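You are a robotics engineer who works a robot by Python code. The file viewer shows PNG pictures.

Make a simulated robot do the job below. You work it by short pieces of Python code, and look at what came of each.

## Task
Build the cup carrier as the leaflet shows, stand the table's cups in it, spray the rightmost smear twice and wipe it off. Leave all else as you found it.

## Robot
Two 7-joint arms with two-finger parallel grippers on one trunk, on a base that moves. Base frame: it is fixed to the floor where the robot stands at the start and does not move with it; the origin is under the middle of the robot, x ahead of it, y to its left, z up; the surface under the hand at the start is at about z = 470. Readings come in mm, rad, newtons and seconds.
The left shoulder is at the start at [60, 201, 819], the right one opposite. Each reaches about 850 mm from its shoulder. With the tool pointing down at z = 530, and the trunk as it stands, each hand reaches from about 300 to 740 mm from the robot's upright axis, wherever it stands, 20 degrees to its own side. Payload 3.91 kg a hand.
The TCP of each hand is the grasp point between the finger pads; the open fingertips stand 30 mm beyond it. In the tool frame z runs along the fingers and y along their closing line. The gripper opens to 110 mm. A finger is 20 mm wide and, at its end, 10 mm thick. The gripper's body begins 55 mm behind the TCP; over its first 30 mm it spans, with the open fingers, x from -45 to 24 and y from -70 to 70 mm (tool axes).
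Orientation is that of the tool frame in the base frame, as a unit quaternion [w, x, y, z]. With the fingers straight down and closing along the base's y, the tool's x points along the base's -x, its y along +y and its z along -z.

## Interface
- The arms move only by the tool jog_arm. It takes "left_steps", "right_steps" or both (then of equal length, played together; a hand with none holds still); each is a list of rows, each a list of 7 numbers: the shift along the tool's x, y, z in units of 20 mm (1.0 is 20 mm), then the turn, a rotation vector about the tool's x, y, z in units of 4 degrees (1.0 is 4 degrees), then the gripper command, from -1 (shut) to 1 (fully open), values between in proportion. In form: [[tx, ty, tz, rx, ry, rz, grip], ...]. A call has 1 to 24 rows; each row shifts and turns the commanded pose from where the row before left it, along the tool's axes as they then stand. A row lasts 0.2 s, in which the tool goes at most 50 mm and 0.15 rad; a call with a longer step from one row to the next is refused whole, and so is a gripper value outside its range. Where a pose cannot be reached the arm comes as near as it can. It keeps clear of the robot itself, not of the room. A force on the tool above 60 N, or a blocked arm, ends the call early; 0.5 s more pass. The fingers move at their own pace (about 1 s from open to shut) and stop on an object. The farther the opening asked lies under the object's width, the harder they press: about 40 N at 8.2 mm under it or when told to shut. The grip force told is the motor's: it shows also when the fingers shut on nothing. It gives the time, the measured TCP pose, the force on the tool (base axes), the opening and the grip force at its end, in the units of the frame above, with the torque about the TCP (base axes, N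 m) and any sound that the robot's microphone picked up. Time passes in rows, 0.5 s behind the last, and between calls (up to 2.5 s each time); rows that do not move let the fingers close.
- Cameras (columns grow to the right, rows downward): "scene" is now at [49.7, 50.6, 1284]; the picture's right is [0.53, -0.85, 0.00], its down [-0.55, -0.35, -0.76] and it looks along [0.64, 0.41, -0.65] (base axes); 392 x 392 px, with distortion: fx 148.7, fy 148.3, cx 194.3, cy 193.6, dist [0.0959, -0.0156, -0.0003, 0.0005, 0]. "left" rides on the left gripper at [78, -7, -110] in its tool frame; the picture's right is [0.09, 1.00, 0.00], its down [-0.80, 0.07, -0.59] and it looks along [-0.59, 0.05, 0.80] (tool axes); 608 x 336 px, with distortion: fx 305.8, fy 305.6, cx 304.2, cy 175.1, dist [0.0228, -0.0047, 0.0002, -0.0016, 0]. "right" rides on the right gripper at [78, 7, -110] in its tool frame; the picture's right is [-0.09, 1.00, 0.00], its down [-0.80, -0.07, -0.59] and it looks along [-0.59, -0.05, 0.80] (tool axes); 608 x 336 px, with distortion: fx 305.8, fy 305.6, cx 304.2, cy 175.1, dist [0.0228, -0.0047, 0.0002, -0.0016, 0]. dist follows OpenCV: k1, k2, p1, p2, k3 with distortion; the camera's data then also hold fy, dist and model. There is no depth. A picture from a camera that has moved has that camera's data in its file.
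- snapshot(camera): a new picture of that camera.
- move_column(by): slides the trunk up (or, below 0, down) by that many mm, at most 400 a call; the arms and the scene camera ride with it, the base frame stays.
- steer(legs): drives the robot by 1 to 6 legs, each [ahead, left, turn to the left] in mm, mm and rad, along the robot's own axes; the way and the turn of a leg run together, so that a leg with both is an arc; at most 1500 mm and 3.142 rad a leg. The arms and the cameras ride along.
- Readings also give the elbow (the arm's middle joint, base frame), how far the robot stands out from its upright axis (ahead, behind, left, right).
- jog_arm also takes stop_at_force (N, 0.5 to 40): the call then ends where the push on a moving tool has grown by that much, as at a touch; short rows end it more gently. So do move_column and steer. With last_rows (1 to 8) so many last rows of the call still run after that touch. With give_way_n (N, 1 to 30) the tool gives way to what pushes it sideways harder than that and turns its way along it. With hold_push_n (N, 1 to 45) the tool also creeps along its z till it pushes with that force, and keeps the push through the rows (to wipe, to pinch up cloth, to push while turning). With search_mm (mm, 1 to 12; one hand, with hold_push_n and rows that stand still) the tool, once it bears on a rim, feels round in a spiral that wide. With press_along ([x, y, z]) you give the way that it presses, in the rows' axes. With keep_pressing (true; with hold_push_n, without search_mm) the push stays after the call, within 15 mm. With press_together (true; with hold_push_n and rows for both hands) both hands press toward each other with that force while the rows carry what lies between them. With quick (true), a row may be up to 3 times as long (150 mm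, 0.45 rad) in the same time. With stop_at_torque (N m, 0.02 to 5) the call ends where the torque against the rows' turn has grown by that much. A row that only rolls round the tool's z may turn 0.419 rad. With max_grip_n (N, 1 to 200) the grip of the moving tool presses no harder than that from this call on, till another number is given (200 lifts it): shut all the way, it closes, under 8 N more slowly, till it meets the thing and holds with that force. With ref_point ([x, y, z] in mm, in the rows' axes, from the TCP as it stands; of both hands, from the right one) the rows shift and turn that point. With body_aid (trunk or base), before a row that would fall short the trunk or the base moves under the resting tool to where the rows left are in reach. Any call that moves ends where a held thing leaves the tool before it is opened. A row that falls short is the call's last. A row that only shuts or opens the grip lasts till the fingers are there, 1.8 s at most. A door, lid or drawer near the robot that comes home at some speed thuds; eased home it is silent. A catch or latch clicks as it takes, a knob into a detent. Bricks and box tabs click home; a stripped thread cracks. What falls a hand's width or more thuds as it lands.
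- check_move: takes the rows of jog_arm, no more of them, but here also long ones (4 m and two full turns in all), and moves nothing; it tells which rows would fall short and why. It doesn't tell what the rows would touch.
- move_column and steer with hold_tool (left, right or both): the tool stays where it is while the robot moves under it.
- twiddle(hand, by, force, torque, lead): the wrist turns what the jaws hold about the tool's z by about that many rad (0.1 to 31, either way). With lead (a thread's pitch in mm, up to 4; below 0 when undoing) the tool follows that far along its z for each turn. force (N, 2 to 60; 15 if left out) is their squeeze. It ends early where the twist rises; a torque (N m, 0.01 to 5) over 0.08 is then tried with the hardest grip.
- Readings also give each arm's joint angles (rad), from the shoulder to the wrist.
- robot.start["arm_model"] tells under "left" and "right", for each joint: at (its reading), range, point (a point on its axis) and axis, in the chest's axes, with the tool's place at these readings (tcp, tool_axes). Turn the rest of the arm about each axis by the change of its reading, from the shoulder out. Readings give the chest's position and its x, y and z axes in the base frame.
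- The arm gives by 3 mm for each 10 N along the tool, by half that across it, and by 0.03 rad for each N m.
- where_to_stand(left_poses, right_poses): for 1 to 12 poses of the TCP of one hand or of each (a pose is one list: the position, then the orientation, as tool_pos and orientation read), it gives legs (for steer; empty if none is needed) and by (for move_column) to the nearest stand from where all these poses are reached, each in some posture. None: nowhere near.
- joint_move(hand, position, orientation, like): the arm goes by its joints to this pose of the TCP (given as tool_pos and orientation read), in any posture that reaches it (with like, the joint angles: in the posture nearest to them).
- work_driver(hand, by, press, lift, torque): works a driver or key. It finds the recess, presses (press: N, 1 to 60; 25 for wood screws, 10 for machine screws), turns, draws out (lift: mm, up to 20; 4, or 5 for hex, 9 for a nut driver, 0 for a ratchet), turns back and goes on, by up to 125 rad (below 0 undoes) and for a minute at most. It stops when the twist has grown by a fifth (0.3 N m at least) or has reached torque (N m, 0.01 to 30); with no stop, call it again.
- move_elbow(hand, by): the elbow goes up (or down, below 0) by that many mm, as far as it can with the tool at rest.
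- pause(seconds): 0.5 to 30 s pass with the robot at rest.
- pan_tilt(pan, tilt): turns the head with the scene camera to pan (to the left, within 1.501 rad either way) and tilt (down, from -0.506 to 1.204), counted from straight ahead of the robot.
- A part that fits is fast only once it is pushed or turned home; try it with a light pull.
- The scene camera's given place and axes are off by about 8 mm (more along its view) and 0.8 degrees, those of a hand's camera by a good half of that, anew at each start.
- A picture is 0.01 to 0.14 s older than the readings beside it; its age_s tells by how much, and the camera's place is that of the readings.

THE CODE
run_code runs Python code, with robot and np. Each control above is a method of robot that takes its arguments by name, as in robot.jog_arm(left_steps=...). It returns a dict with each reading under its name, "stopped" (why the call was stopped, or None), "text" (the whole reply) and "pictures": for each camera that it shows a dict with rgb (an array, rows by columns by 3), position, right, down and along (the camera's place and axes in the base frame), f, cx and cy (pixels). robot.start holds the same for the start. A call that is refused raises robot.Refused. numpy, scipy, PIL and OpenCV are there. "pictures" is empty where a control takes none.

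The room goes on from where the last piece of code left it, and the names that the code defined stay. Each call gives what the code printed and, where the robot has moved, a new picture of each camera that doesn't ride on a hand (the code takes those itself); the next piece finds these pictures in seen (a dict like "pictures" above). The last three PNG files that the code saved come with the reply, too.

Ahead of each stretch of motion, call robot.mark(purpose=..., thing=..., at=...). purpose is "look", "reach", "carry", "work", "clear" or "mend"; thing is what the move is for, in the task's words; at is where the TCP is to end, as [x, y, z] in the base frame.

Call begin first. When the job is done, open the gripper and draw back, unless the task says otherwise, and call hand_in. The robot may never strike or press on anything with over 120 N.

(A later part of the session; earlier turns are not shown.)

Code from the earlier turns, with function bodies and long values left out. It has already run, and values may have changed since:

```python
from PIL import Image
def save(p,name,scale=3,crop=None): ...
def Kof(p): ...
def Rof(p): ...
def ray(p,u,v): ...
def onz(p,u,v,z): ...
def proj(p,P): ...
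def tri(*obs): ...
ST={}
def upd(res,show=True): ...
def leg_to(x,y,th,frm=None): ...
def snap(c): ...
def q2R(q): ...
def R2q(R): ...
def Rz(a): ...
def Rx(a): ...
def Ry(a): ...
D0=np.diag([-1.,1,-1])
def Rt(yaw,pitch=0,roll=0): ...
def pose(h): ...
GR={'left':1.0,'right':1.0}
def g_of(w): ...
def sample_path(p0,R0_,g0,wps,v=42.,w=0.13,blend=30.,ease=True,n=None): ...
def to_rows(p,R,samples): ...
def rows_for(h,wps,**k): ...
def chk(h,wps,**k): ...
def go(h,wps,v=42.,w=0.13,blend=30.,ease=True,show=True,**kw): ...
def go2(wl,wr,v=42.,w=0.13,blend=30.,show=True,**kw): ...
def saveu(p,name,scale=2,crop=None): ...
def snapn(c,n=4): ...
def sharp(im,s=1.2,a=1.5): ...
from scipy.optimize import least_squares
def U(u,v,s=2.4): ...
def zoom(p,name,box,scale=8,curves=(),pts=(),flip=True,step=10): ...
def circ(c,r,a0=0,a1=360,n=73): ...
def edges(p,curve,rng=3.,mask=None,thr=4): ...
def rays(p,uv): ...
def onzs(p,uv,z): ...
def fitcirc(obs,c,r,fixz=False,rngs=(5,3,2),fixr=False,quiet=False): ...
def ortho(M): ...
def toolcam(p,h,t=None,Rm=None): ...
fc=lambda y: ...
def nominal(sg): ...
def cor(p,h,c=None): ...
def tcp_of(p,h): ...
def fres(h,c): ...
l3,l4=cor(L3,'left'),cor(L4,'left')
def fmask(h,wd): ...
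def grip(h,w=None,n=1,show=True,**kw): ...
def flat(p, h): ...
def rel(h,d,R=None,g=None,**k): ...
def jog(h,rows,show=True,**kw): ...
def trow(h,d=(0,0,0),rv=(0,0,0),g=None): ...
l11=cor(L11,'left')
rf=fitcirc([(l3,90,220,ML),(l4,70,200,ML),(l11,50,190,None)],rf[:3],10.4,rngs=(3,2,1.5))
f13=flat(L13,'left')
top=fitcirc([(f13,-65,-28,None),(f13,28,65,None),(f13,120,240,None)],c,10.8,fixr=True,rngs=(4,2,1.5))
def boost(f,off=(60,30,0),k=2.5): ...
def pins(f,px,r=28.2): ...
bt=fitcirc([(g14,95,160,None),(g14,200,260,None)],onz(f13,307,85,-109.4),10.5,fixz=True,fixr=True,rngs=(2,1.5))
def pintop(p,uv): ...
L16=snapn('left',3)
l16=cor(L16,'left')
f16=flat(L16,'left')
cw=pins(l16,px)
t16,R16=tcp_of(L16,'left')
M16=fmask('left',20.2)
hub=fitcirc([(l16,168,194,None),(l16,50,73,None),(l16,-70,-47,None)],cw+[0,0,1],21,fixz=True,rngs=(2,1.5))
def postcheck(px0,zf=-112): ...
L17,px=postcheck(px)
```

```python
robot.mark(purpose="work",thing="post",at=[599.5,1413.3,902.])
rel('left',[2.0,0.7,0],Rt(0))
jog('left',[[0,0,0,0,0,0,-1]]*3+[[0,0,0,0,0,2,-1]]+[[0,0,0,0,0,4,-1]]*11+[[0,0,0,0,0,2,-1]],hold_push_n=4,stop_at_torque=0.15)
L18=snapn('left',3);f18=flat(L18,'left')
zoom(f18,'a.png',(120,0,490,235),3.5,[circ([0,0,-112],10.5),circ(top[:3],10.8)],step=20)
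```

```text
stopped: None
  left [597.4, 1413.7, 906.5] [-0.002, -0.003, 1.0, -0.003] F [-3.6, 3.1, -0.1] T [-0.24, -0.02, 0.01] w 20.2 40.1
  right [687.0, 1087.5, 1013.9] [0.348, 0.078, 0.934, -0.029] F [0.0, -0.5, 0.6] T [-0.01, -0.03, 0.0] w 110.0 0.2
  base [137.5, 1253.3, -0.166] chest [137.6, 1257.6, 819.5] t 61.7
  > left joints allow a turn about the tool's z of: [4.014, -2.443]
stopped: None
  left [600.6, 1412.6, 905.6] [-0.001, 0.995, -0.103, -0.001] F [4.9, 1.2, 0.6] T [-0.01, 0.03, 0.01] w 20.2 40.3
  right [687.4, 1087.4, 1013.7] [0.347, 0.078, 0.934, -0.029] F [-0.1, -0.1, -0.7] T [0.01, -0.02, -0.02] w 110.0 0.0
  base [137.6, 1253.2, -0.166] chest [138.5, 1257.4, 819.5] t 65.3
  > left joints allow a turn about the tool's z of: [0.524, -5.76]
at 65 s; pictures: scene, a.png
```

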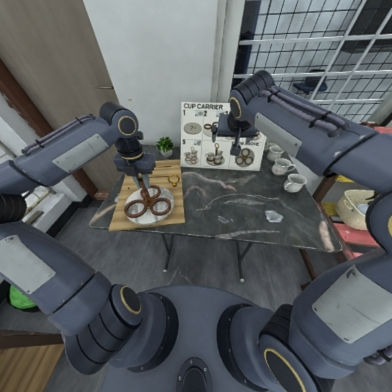

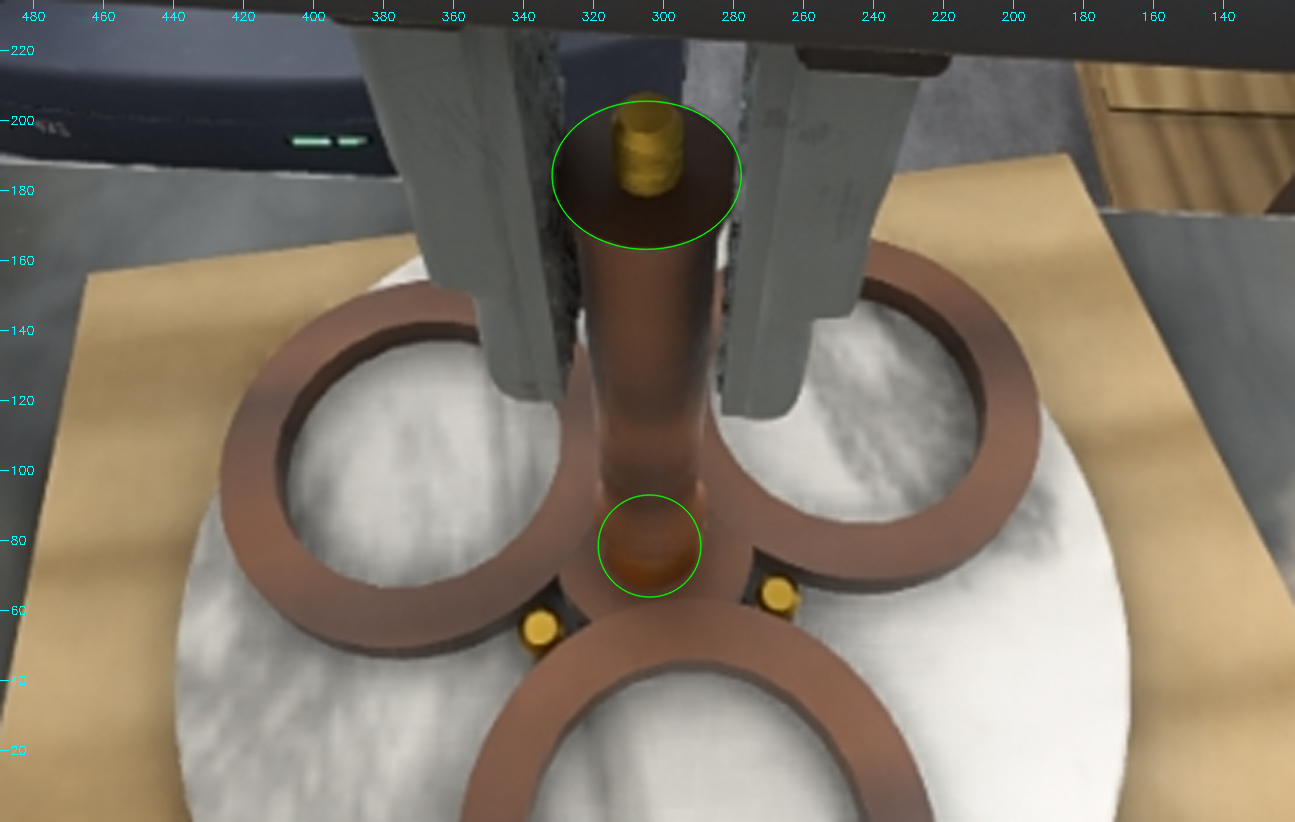

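```python
res=upd(robot.twiddle(hand='left',by=28,force=25,lead=1.5))
GR['left']=g_of(res['left_gripper_width'])
L19=snapn('left',3);f19=flat(L19,'left')
zoom(f19,'a.png',(120,0,490,235),3.5,[circ([0,0,-112],10.5),circ(top[:3],10.8)],step=20)
```

```text
stopped: it turns too hard, or the strokes slip, at about 0.32 N m
  left [598.8, 1411.7, 901.5] [-0.008, 0.729, 0.685, -0.001] F [-0.9, -0.3, 0.2] T [-0.02, 0.0, 0.01] w 32.9 0.2
  right [687.3, 1087.1, 1013.7] [0.347, 0.079, 0.934, -0.029] F [0.0, 1.0, -0.9] T [-0.03, 0.0, 0.03] w 110.0 0.0
  base [137.6, 1253.3, -0.166] chest [138.0, 1257.3, 819.5] t 125.2
  > fingers rolled: 22.393
  > strokes: 10
  > stopped: it turns too hard, or the strokes slip, at about 0.32 N m
at 125 s; pictures: scene, a.png
```

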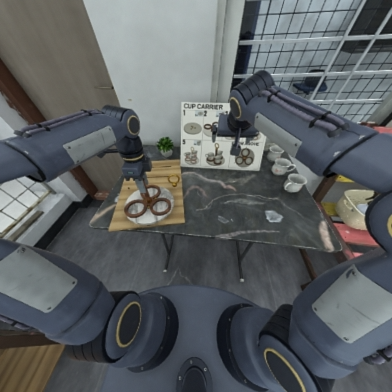

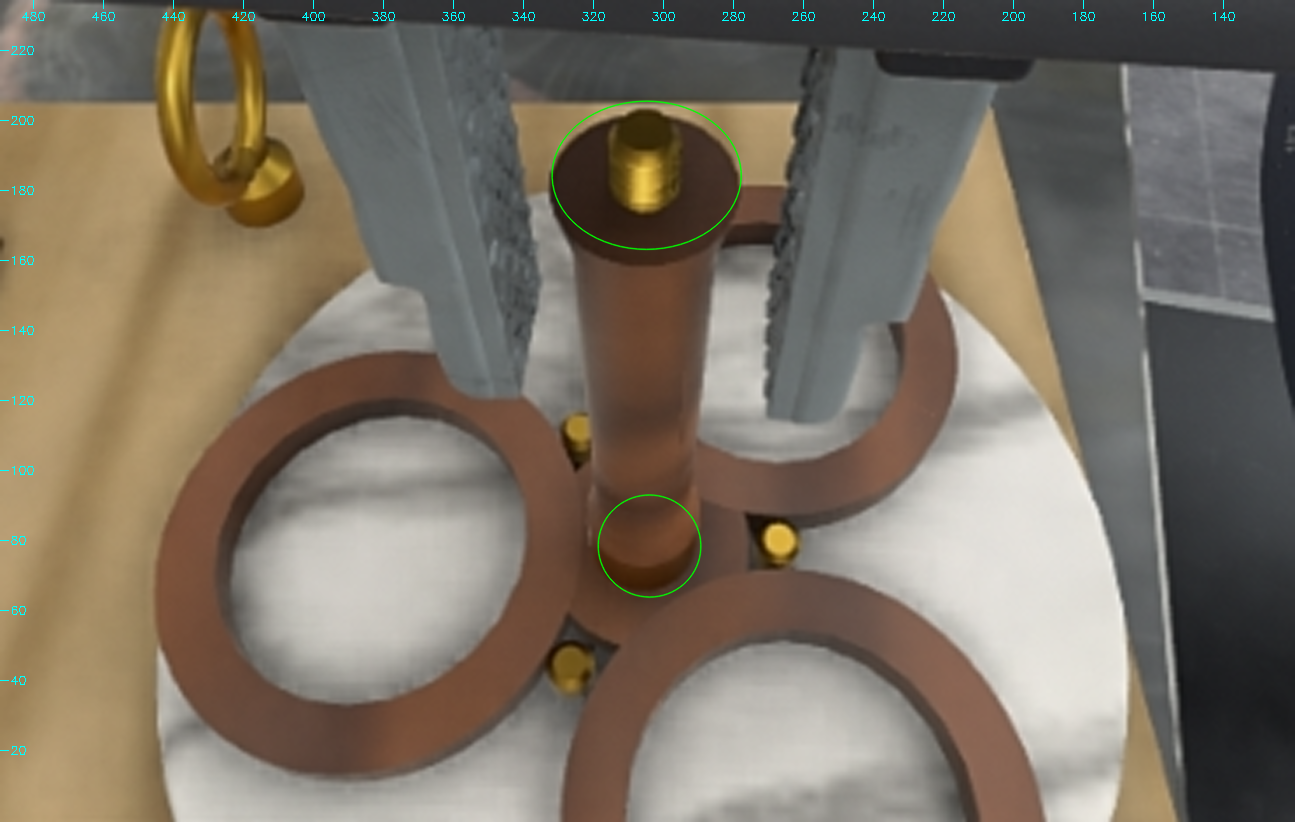

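```python
l19=cor(L19,'left');t19,R19=tcp_of(L19,'left');M19=fmask('left',33)
px=[(323.6,111.5),(267.3,80.2),(326.8,44.5)];cw=pins(l19,px);pins(f19,px)
tp=fitcirc([(f19,-110,-28,None),(f19,28,110,None),(f19,140,220,None)],[-1,.5,9],10.8,fixr=True,rngs=(4,2,1.5));ptop=t19+R19@D0@tp[:3];print('top',ptop,'over pins',ptop[2]-cw[2])
zoom(boost(l19,(40,20,0),2.2),'a.png',(255,30,345,125),10,[circ(cw+[0,0,1],21),circ(cw+[0,0,1],10.5)],step=5)
zoom(l19,'b.png',(390,160,460,240),11,[circ(rf[:3],rf[3])],step=5)
```

```text
pins centre [600.2, 1410.9, 786.15] [-0.1 -0.1  0.2] [ -58.8 -178.1   61.4]
pins centre [1.98, 1.58, -115.23] [-0.  -0.1  0.1] [ 34.5 -84.9 155. ]
circle [-1.66, 0.52, 9.96, 10.8] n [27, 27, 24] med 0.07
top [ 600.8 1413.4  911.8] over pins 125.66038510775968
at 125 s; pictures: a.png, b.png
```

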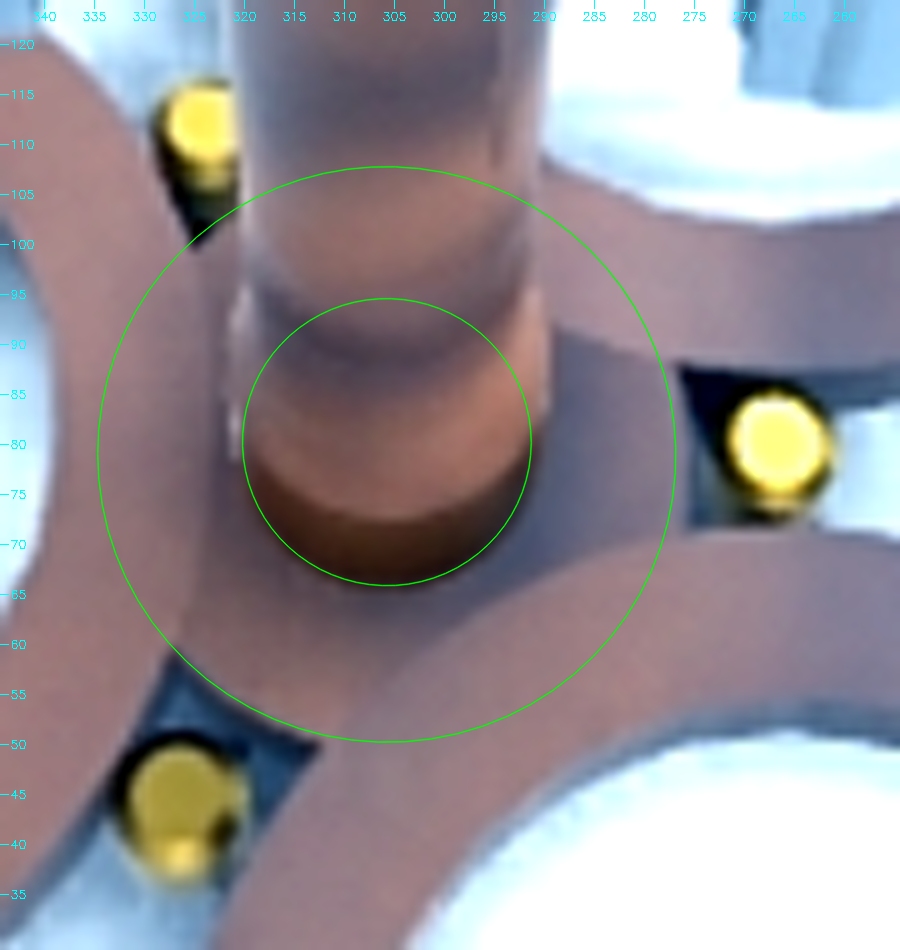

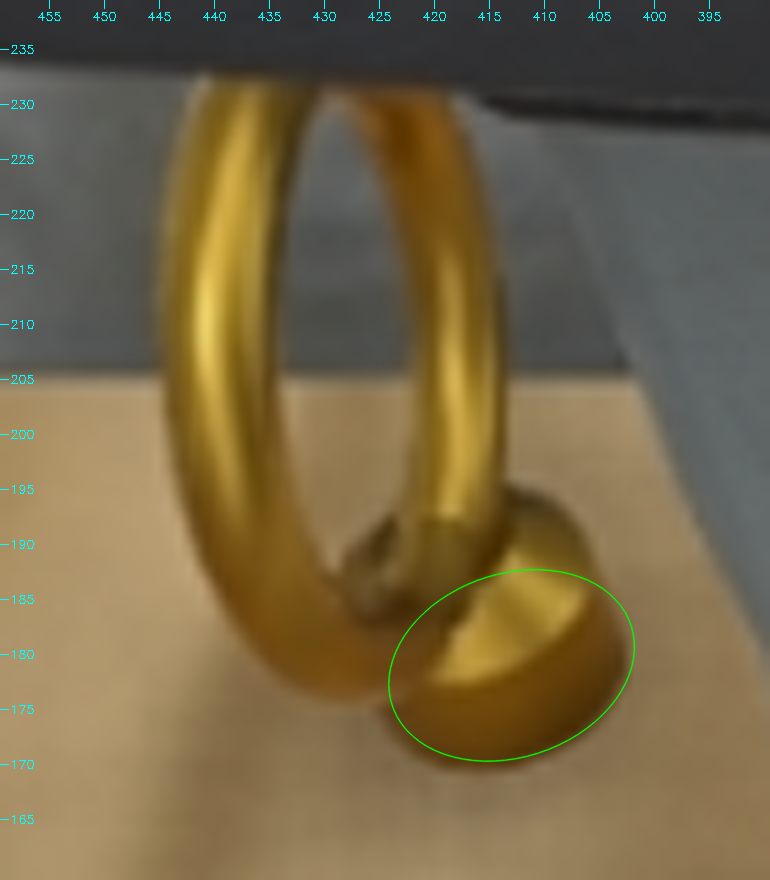

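```python
def vring(x,n=181):
    a=np.linspace(0,2*np.pi,n);e=np.array([np.cos(x[3]),np.sin(x[3]),0]);return x[:3]+x[4]*(np.outer(np.cos(a),e)+np.outer(np.sin(a),[0,0,1]))
OB=[(l4,[(190,97),(180,91.5),(165,90.5),(150,94),(135,101),(125,110),(130,116),(145,117),(160,115)]),
(l11,[(71,95),(65,104),(45,109),(25,111),(10,111),(10,94),(30,89),(50,88)]),
(l19,[(440,210),(438,190),(430,181),(418,195),(418,215),(422,229),(436,229)]),
(l3,[(221,217),(217,209),(208,206.5),(198,208),(187,215)])]
def fr(x):
    C=vring(x,721);return np.concatenate([np.min(np.linalg.norm(proj(p_,C)[None]-np.array(q,float)[:,None],axis=2),axis=1) for p_,q in OB])
s=least_squares(fr,[706,1312,812,1.6,22],diff_step=1e-3,x_scale=[1,1,1,.05,1]);RG=s.x;print(RG,np.degrees(RG[3]),s.fun)
for i,(p_,q) in enumerate(OB[:3]):
    q=np.array(q);zoom(p_,'abc'[i]+'.png',(max(0,int(q[:,0].min())-15),int(q[:,1].min())-20,int(q[:,0].max())+15,int(q[:,1].max())+15),6,[vring(RG)])
```

```text
[ 708.8 1311.5  809.     1.5   24. ] 88.75577836620263 [1.  1.3 2.6 2.1 1.  1.7 0.3 1.2 1.6 0.9 2.7 1.  0.5 0.7 3.1 1.9 1.4 1.  0.4 1.5 0.2 0.6 0.6 0.6 0.5 0.1 0.1 0.2 1.7]
at 125 s; pictures: a.png, b.png, c.png
```

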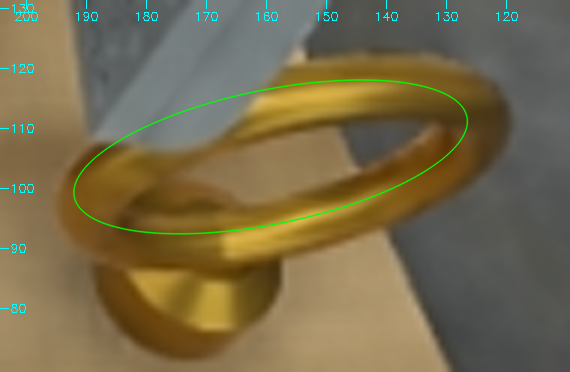

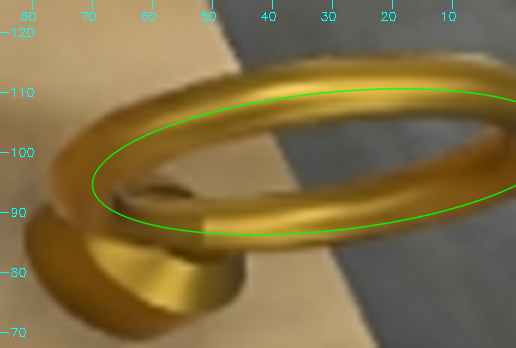

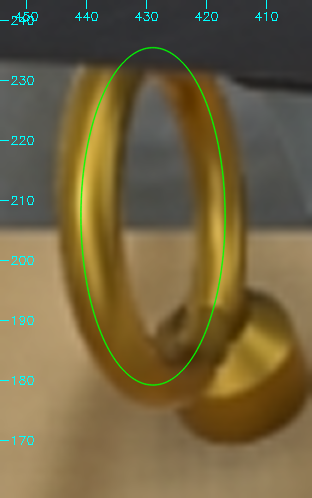

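```python
robot.mark(purpose="reach",thing="ring handle",at=[708.8,1311.5,834.])
Y=np.radians(-89)
go('left',[([599,1365,925],None),([708.8,1313,925],Rt(Y),g_of(40)),([708.8,1312,880],Rt(Y),g_of(40))],v=30)
L20=snapn('left',3);l20=cor(L20,'left');f20=flat(L20,'left');print(tcp_of(L20,'left')[0])
zoom(l20,'a.png',(230,50,380,190),7,[vring(RG),circ([RG[0],RG[1],766],10.5)])
```

```text
stopped: None
  left [709.0, 1313.6, 879.4] [0.001, 0.703, 0.712, 0.003] F [0.1, 0.5, 0.5] T [-0.03, 0.0, 0.01] w 39.1 0.2
  right [687.2, 1086.9, 1013.8] [0.347, 0.078, 0.934, -0.028] F [0.6, 1.1, 0.7] T [0.0, -0.02, 0.01] w 110.0 0.1
  base [137.6, 1253.3, -0.166] chest [138.4, 1257.0, 819.5] t 127.4
  > left joints allow a turn about the tool's z of: [2.094, -4.363]
[ 709.9 1313.7  880.4]
at 127 s; pictures: scene, a.png
```

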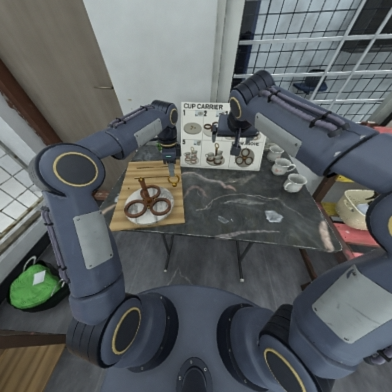

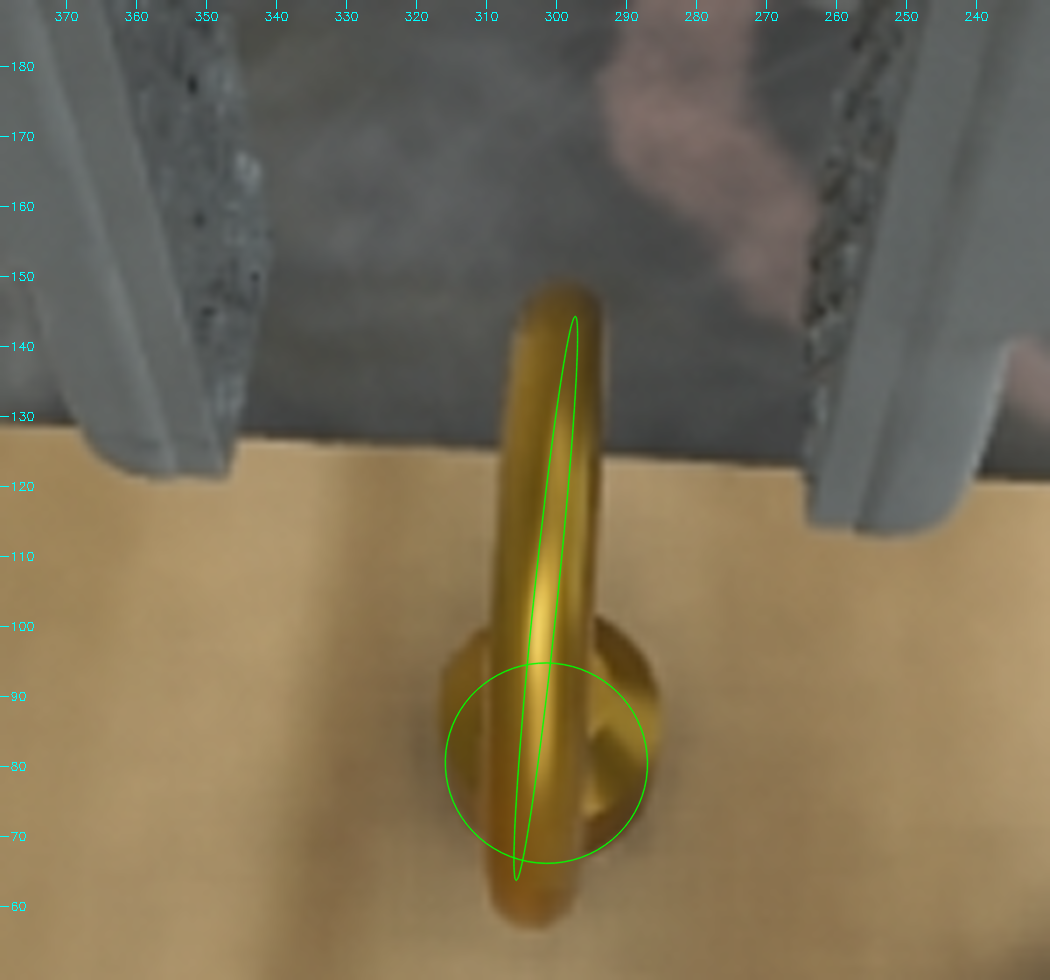

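```python
Y=np.radians(-88)
rel('left',[-1.1,-2.2,-48],Rt(Y),g_of(22),v=18,show=False)
grip('left',n=2,max_grip_n=40)
L21=snapn('left',3);f21=flat(L21,'left');print(tcp_of(L21,'left')[0])
a=zoom(f21,None,(260,70,350,200),7,[circ([0,0,-66],10.5)])
robot.mark(purpose="carry",thing="ring handle",at=[600.,1413.,980.])
go('left',[([708,1312,900],None),([640,1372,1005],None),([600,1402,1005],Rt(Y))],v=30)
L22=snapn('left',3);l22=cor(L22,'left');f22=flat(L22,'left');print(tcp_of(L22,'left')[0])
b=zoom(f22,None,(260,70,350,200),7,[circ([0,0,-66],10.5)])
Image.fromarray(np.hstack([a,b])).save('a.png')
zoom(l22,'b.png',(200,0,400,150),6,[circ(ptop,10.8),circ(ptop+[0,0,9.5],3.3)])
```

```text
stopped: None
  left [707.2, 1310.3, 831.0] [0.001, 0.695, 0.719, 0.001] F [0.1, 0.3, 0.0] T [0.02, 0.0, 0.03] w 7.1 40.1
  right [687.3, 1086.9, 1013.7] [0.347, 0.078, 0.934, -0.028] F [-0.6, -0.1, 0.4] T [-0.02, -0.03, -0.02] w 110.0 0.0
  base [137.6, 1253.3, -0.166] chest [138.4, 1257.0, 819.5] t 129.8
  > left joints allow a turn about the tool's z of: [2.269, -4.712]
[ 706.5 1311.8  832. ]
stopped: None
  left [600.4, 1402.2, 1004.3] [-0.001, 0.692, 0.722, -0.003] F [-1.0, -0.2, -0.8] T [0.0, 0.03, -0.02] w 7.1 40.2
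  right [687.3, 1087.1, 1013.7] [0.347, 0.079, 0.934, -0.029] F [-0.8, 0.2, 0.8] T [-0.01, -0.01, 0.01] w 110.0 0.1
  base [137.6, 1253.3, -0.166] chest [138.0, 1257.3, 819.5] t 132.3
  > left joints allow a turn about the tool's z of: [1.92, -4.189]
[ 600.  1403.8 1006.6]
at 132 s; pictures: scene, a.png, b.png
```

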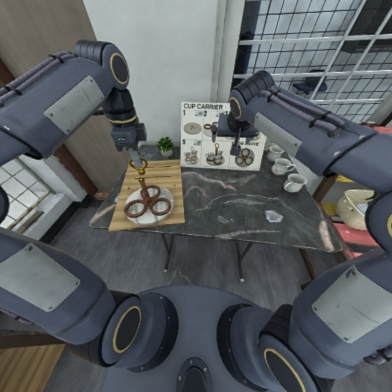

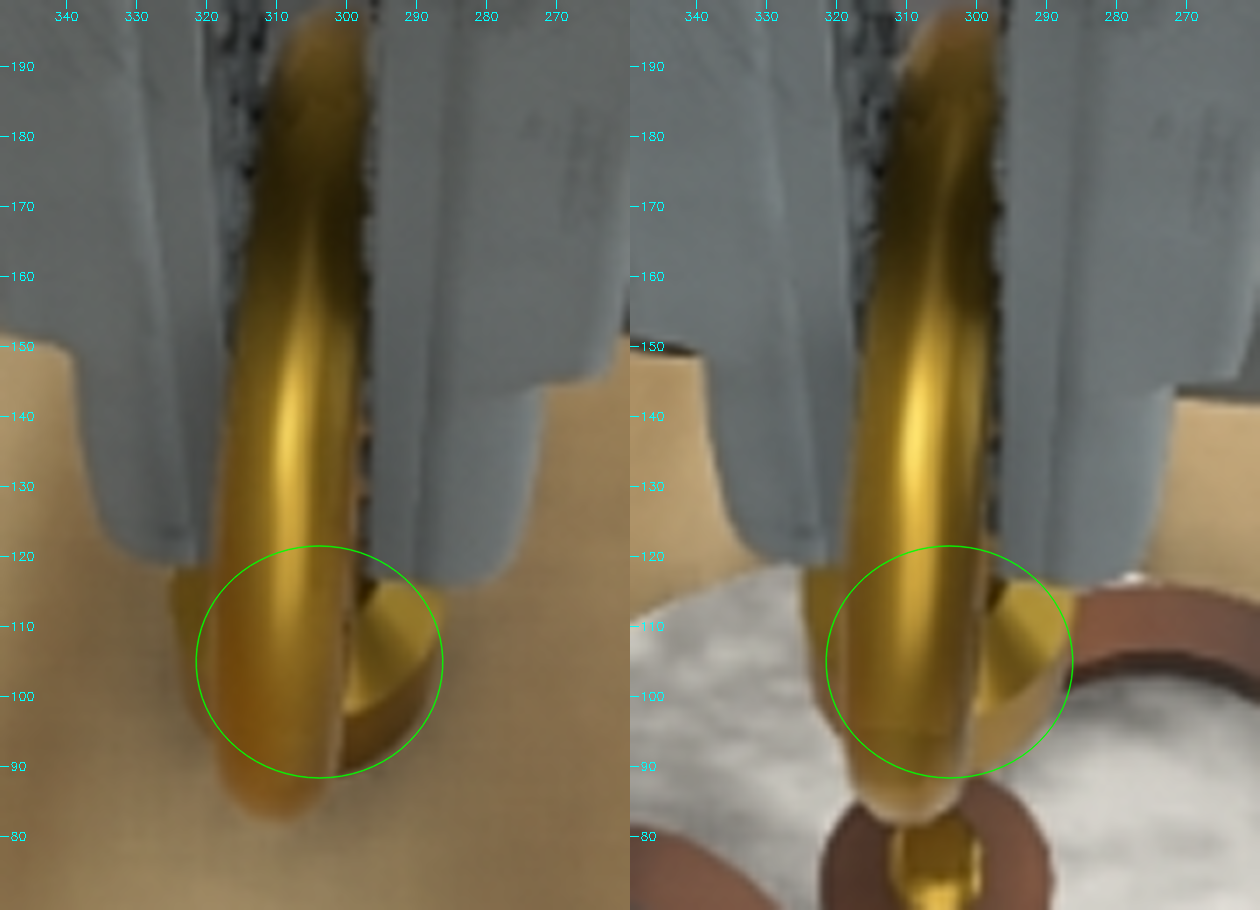

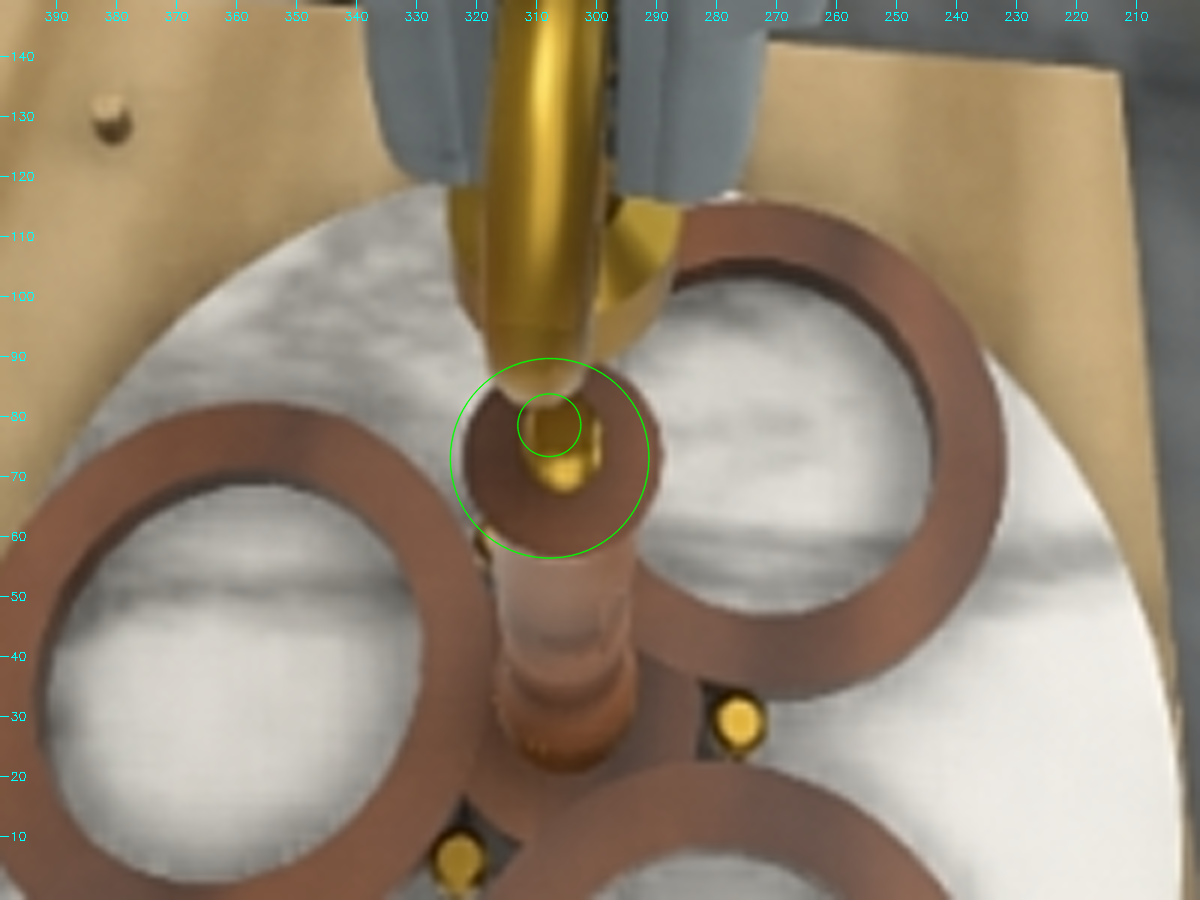

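```python
col=fitcirc([(f22,95,135,None),(f22,198,265,None)],[0.3,.7,-66],10.5,fixz=True,fixr=True,rngs=(2,1.5))
col21=fitcirc([(f21,95,135,None),(f21,198,265,None)],[0.3,.7,-66],10.5,fixz=True,fixr=True,rngs=(2,1.5))
zt=911.5-1005.3
tp=fitcirc([(f22,45,130,None),(f22,-130,-25,None)],onz(f22,305.5,73,zt),10.8,fixz=True,rngs=(3,2,1.5))
p_,R_=pose('left');d=R_@D0@(tp[:3]-col[:3]);print(d)
go('left',[(p_+[d[0],d[1],-12],None)],v=8,show=False)
L23=snapn('left',3);l23=cor(L23,'left');f23=flat(L23,'left');t23,R23=tcp_of(L23,'left');print(t23,pose('left')[0])
zt=911.5-(t23[2]+pose('left')[0][2])/2
tp=fitcirc([(f23,75,150,None),(f23,-150,-65,None)],[0,0.7,zt],10.8,fixz=True,fixr=True,rngs=(3,2,1.5));d=R23@D0@(tp[:3]-col[:3]);print(d)
zoom(f23,'a.png',(270,60,345,130),11,[circ(col[:3],10.5),circ(tp[:3],10.8)],step=5)
```

```text
circle [-0.58, 1.12, -66.0, 10.5] n [13, 21] med 0.12
circle [-0.52, 1.21, -66.0, 10.5] n [13, 22] med 0.09
circle [-9.75, 0.34, -93.8, 10.86] n [27, 35] med 0.07
[ -1.3   9.  -27.8]
[ 599.1 1412.7  994.2] [ 599.8 1411.3  994.3]
circle [-1.66, 0.8, -82.73, 10.8] n [24, 28] med 0.07
[ -0.5   1.  -16.7]
at 133 s; pictures: scene, a.png
```

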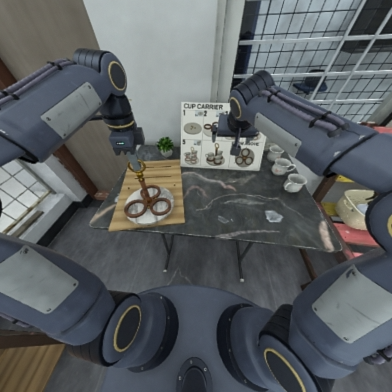

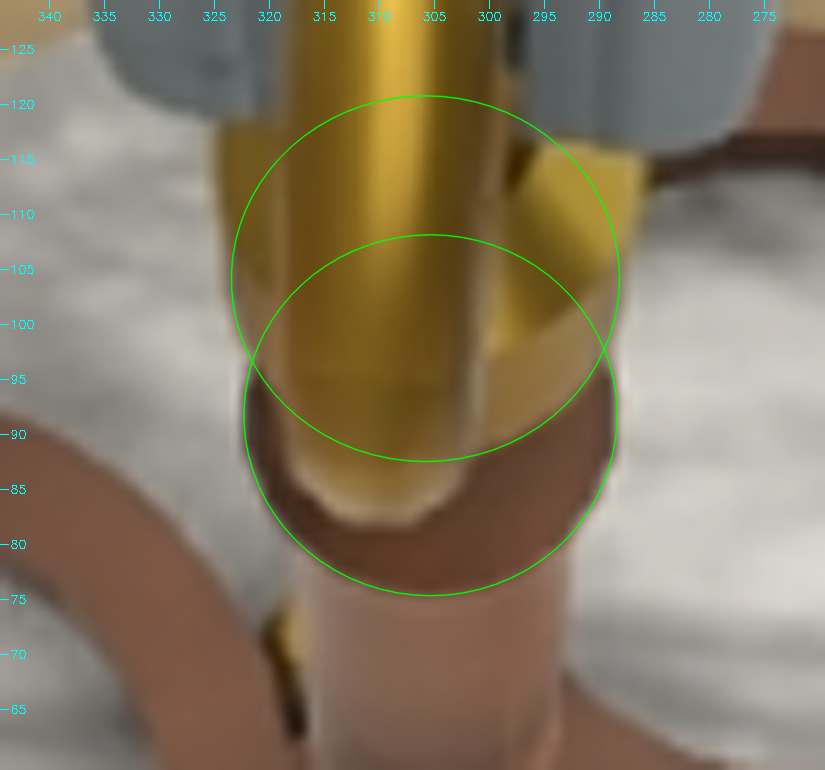

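```python
jog('left',[trow('left',[-0.5,0.7,-2])]+[trow('left',[0,0,-1.8])]*11,stop_at_force=4)
def ringcheck(zs=911.5):
    L=snapn('left',3);f_=flat(L,'left');t_,R_=tcp_of(L,'left');zt=zs-(t_[2]+pose('left')[0][2])/2
    c_=fitcirc([(f_,95,135,None),(f_,198,265,None)],col[:3],10.5,fixz=True,fixr=True,rngs=(2,1.5))
    tp=fitcirc([(f_,110,150,None),(f_,-165,-105,None)],[*col[:2],zt],10.8,fixz=True,fixr=True,rngs=(2.5,1.5));print(t_,R_@D0@(tp[:3]-c_[:3]))
    zoom(f_,'a.png',(270,60,345,130),11,[circ(c_[:3],10.5),circ(tp[:3],10.8)],step=5);return L
L24=ringcheck()
```

```text
stopped: stopped in row 9 (left hand): the force on the tool changed by as much as was asked; the commanded pose now lies on the row's line, as far along as the tool got
  left [598.0, 1412.4, 980.9] [-0.003, 0.692, 0.722, -0.003] F [0.7, -1.2, -0.4] T [-0.01, 0.03, 0.0] w 7.1 39.9
  right [687.3, 1087.1, 1013.7] [0.347, 0.079, 0.934, -0.029] F [-0.2, 0.2, -0.4] T [0.01, -0.01, 0.02] w 110.0 0.1
  base [137.6, 1253.3, -0.166] chest [138.1, 1257.2, 819.5] t 135.5
  > left joints allow a turn about the tool's z of: [1.92, -4.189]
  > stopped in row 9 (left hand): the force on the tool changed by as much as was asked; the commanded pose now lies on the row's line, as far along as the tool got
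circle [-0.86, 1.15, -66.0, 10.5] n [13, 10] med 0.09
circle [-0.71, 0.61, -69.45, 10.8] n [13, 19] med 0.1
[ 598.2 1413.   981. ] [-0.6 -0.2 -3.4]
at 135 s; pictures: scene, a.png
```

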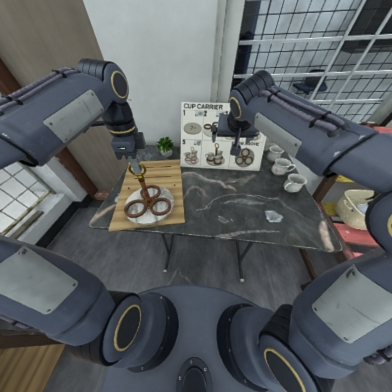

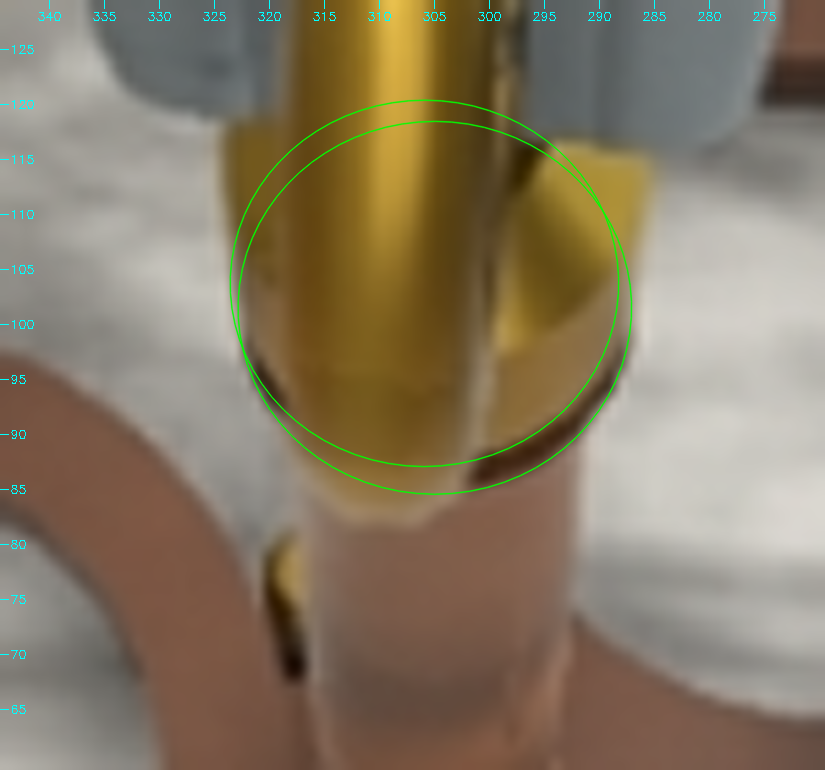

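```python
robot.mark(purpose="work",thing="ring handle",at=[598.,1412.4,977.])
jog('left',[[0,0,0,0,0,0,-1]]*2+[[0,0,0,0,0,2.5,-1]]+[[0,0,0,0,0,4,-1]]*5+[[0,0,0,0,0,2.5,-1]],hold_push_n=4,stop_at_torque=0.15)
L25=ringcheck()
```

```text
stopped: None
  left [598.3, 1413.5, 978.9] [0.001, 0.998, -0.064, -0.003] F [-4.7, 1.0, 2.3] T [-0.07, -0.09, 0.08] w 7.1 40.2
  right [687.1, 1087.4, 1013.8] [0.347, 0.078, 0.934, -0.029] F [-0.1, 0.8, 0.2] T [0.0, -0.01, 0.01] w 110.0 0.1
  base [137.6, 1253.3, -0.166] chest [137.6, 1257.5, 819.5] t 137.8
  > left joints allow a turn about the tool's z of: [0.175, -5.934]
circle [-0.73, 0.08, -66.0, 10.5] n [7, 22] med 0.11
circle [-0.05, 0.72, -68.34, 10.8] n [11, 20] med 0.25
[ 599.  1413.5  980.8] [-0.8 -0.5 -2.3]
at 138 s; pictures: scene, a.png
```

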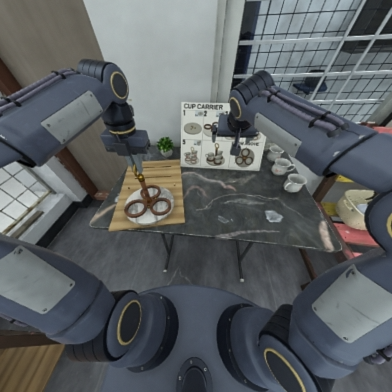

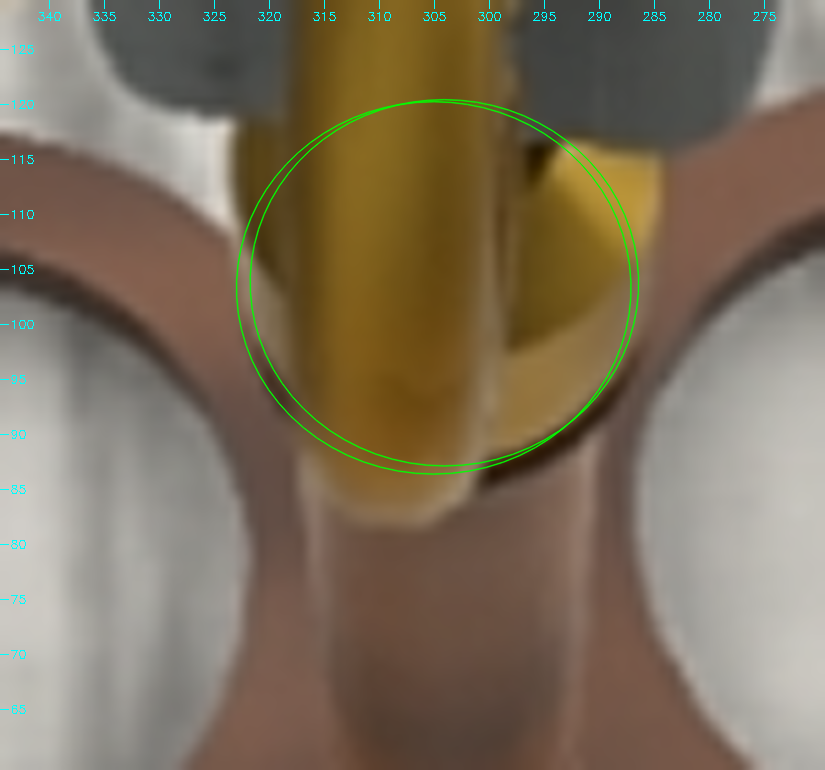

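```python
def brief(tag,h='left'):
    R=pose(h)[1];print(tag,ST[h+'_tool_pos'],'yaw',round(np.degrees(np.arctan2(-R[1,0],-R[0,0])),1),'F',ST[h+'_wrist_force'],'T',ST[h+'_torque'],'w',ST[h+'_gripper_width'],ST[h+'_grip_force'],ST['stopped'],[l_ for l_ in ST['text'].splitlines() if 'sound' in l_ or 'heard' in l_])
def stroke(tq=0.2,dz=0.65):
    go_=g_of(68)
    jog('left',[[0,0,0,0,0,0,go_]]+[[0,0,0,0,0,-a,go_] for a in(3,5.5,5.6,5.6,5.6,5.6,5.6,5.5,3)]+[[0,0,0,0,0,0,-1]],show=False,max_grip_n=25);brief(' gripped')
    if ST['stopped'] or ST['left_gripper_width']>10: return False
    jog('left',[[0,0,dz/20*a/45,0,0,a,-1] for a in(2.5,4,4,4,4,4,4,4,4,4,4,2.5)],show=False,stop_at_torque=tq);brief(' turned')
    return not ST['stopped']
for i in range(2):
    if not stroke():break
L26=ringcheck()
```

```text
gripped [599.3, 1412.6, 978.2] yaw -7.9 F [0.2, -1.4, -0.6] T [0.0, -0.07, 0.0] w 7.0 33.8 None []
 turned [598.4, 1413.2, 977.2] yaw 172.2 F [-1.1, 2.0, 4.2] T [0.01, -0.01, 0.03] w 6.9 33.8 None []
 gripped [598.5, 1412.9, 977.0] yaw -7.5 F [-0.5, 0.1, 0.1] T [-0.01, 0.0, 0.0] w 7.4 22.4 None []
 turned [600.3, 1413.3, 975.8] yaw 172.1 F [-0.3, -0.7, -0.8] T [0.02, -0.11, 0.0] w 7.4 23.0 None []
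circle [0.19, 0.19, -66.0, 10.5] n [8, 18] med 0.19
circle [0.92, 0.51, -65.3, 10.8] n [10, 17] med 0.16
[ 600.2 1413.5  977.8] [-0.8 -0.2  0.7]
at 156 s; pictures: scene, a.png
```

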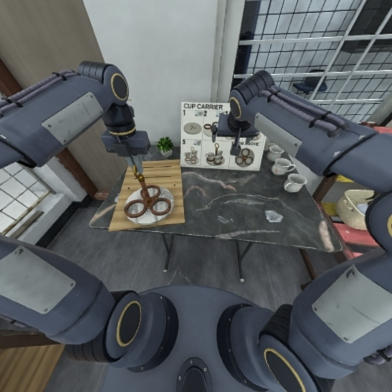

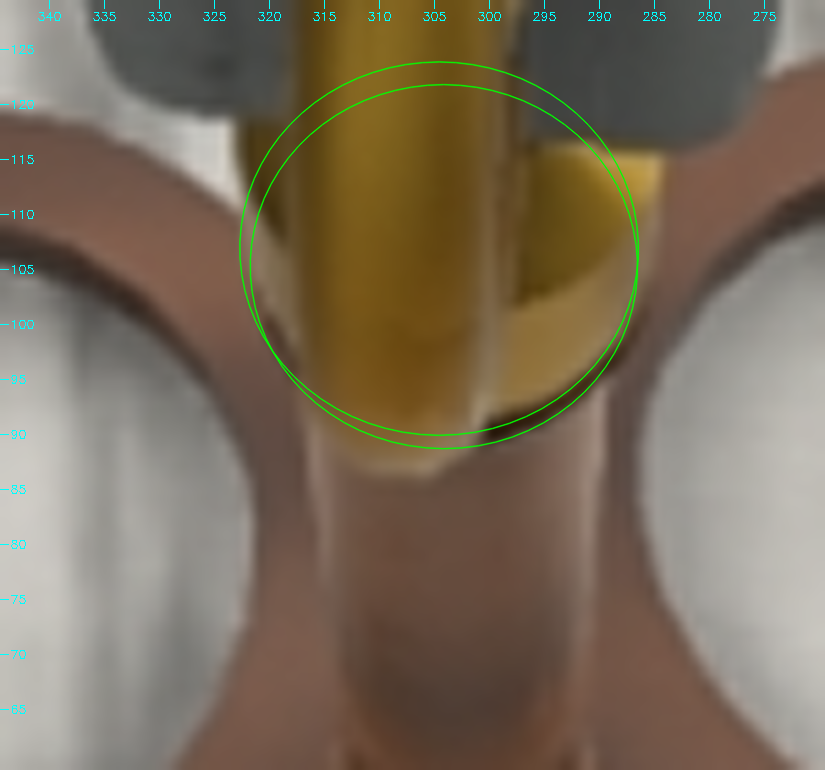

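```python
for i in range(6):
    if not stroke(dz=0.5):break
L27=ringcheck()
```

```text
gripped [598.0, 1413.8, 976.3] yaw -7.8 F [-0.1, -0.6, 1.9] T [0.01, -0.02, 0.0] w 7.3 32.0 None []
 turned [599.0, 1413.0, 975.7] yaw 172.3 F [-0.2, -2.6, -0.4] T [0.07, -0.02, 0.04] w 7.3 31.6 None []
 gripped [601.1, 1412.9, 976.5] yaw -7.8 F [-1.1, 0.8, 2.1] T [0.07, -0.01, 0.01] w 7.4 22.1 None []
 turned [599.9, 1413.6, 975.8] yaw 172.1 F [-2.8, 2.9, 0.0] T [-0.07, -0.03, 0.02] w 7.1 33.7 None []
 gripped [599.8, 1413.4, 977.0] yaw -7.7 F [0.6, 2.1, 1.7] T [0.05, 0.03, -0.01] w 7.5 29.8 None []
 turned [599.4, 1413.9, 976.3] yaw 172.1 F [0.3, -1.8, -0.4] T [0.01, -0.1, -0.01] w 7.4 29.8 None []
 gripped [599.6, 1413.7, 976.2] yaw -7.7 F [0.1, 2.5, 1.9] T [0.02, -0.05, -0.02] w 7.5 30.9 None []
 turned [598.7, 1413.8, 977.1] yaw 172.3 F [-0.5, 0.5, 0.1] T [0.04, -0.03, -0.01] w 7.4 30.8 None []
 gripped [598.7, 1413.2, 977.3] yaw -7.7 F [-1.5, 2.8, 0.0] T [0.01, -0.03, -0.03] w 7.5 26.9 None []
 turned [599.5, 1414.6, 976.9] yaw 172.0 F [3.2, 2.6, -0.1] T [-0.01, 0.0, 0.08] w 7.4 27.1 None []
 gripped [599.6, 1412.5, 978.5] yaw -7.8 F [1.1, 0.8, 0.9] T [0.02, 0.11, -0.04] w 7.4 33.7 None []
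 turned [599.4, 1412.4, 978.2] yaw -84.3 F [0.2, 0.0, 0.3] T [0.01, 0.01, -0.06] w 7.1 33.8 stopped in row 7 (left hand): the torque grew by the amount asked; the commanded pose is now the measured one []
circle [-0.73, 0.39, -66.0, 10.5] n [13, 20] med 0.15
circle [-0.02, 0.43, -66.88, 10.8] n [11, 18] med 0.15
[ 598.6 1412.9  978.6] [ 0.1 -0.7 -0.9]
at 208 s; pictures: scene, a.png
```

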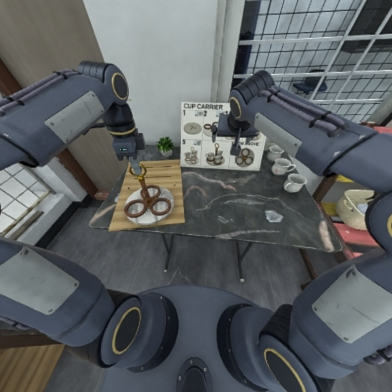

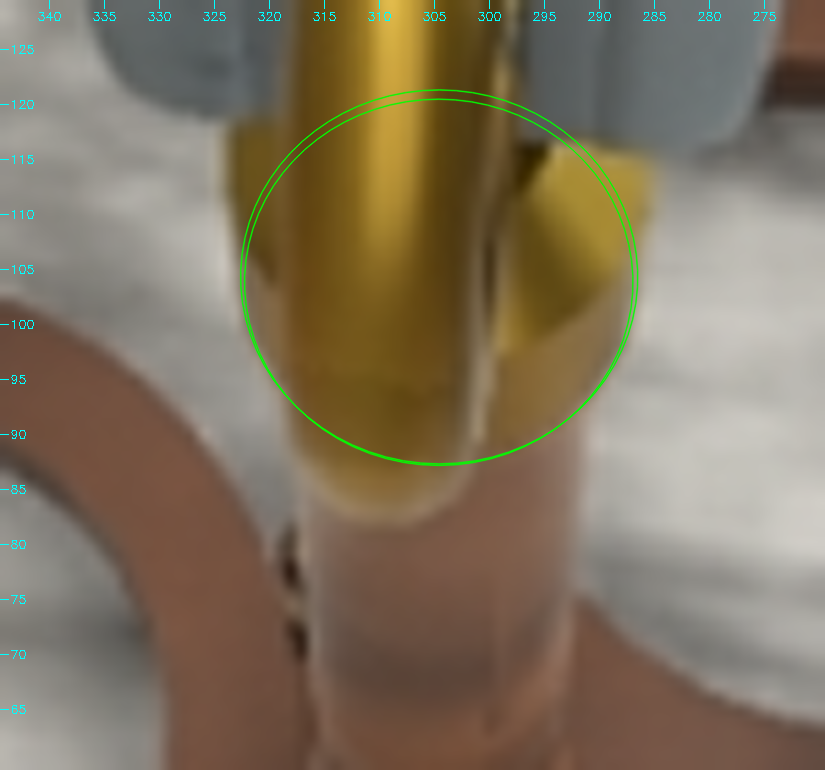

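```python
a=zoom(L27,None,(230,0,390,130),4,step=20)
jog('left',[[0,0,0,0,0,0.6,-1]]*12,show=False,stop_at_torque=0.35,max_grip_n=60);brief('snug')
L28=snapn('left',2)
jog('left',[[0,0,-0.04,0,0,0,-1]]*5,show=False,stop_at_force=4);brief('pull')
L29=snapn('left',2)
b=zoom(L28,None,(230,0,390,130),4,step=20);c=zoom(L29,None,(230,0,390,130),4,step=20)
Image.fromarray(np.vstack([np.hstack([zoom(L24,None,(230,0,390,130),4,step=20),a]),np.hstack([b,c])])).save('a.png')
```

```text
snug [599.7, 1412.8, 978.2] yaw -95.1 F [-0.6, -0.6, -0.1] T [0.01, -0.03, 0.03] w 7.1 33.6 stopped in row 7 (left hand): the torque grew by the amount asked; the commanded pose is now the measured one []
pull [599.7, 1412.8, 978.2] yaw -95.3 F [0.6, -1.1, 0.1] T [0.02, -0.03, 0.02] w 7.1 34.2 stopped in row 5 (left hand): the force on the tool changed by as much as was asked; the commanded pose now lies on the row's line, as far along as the tool got []
at 212 s; pictures: scene, a.png
```

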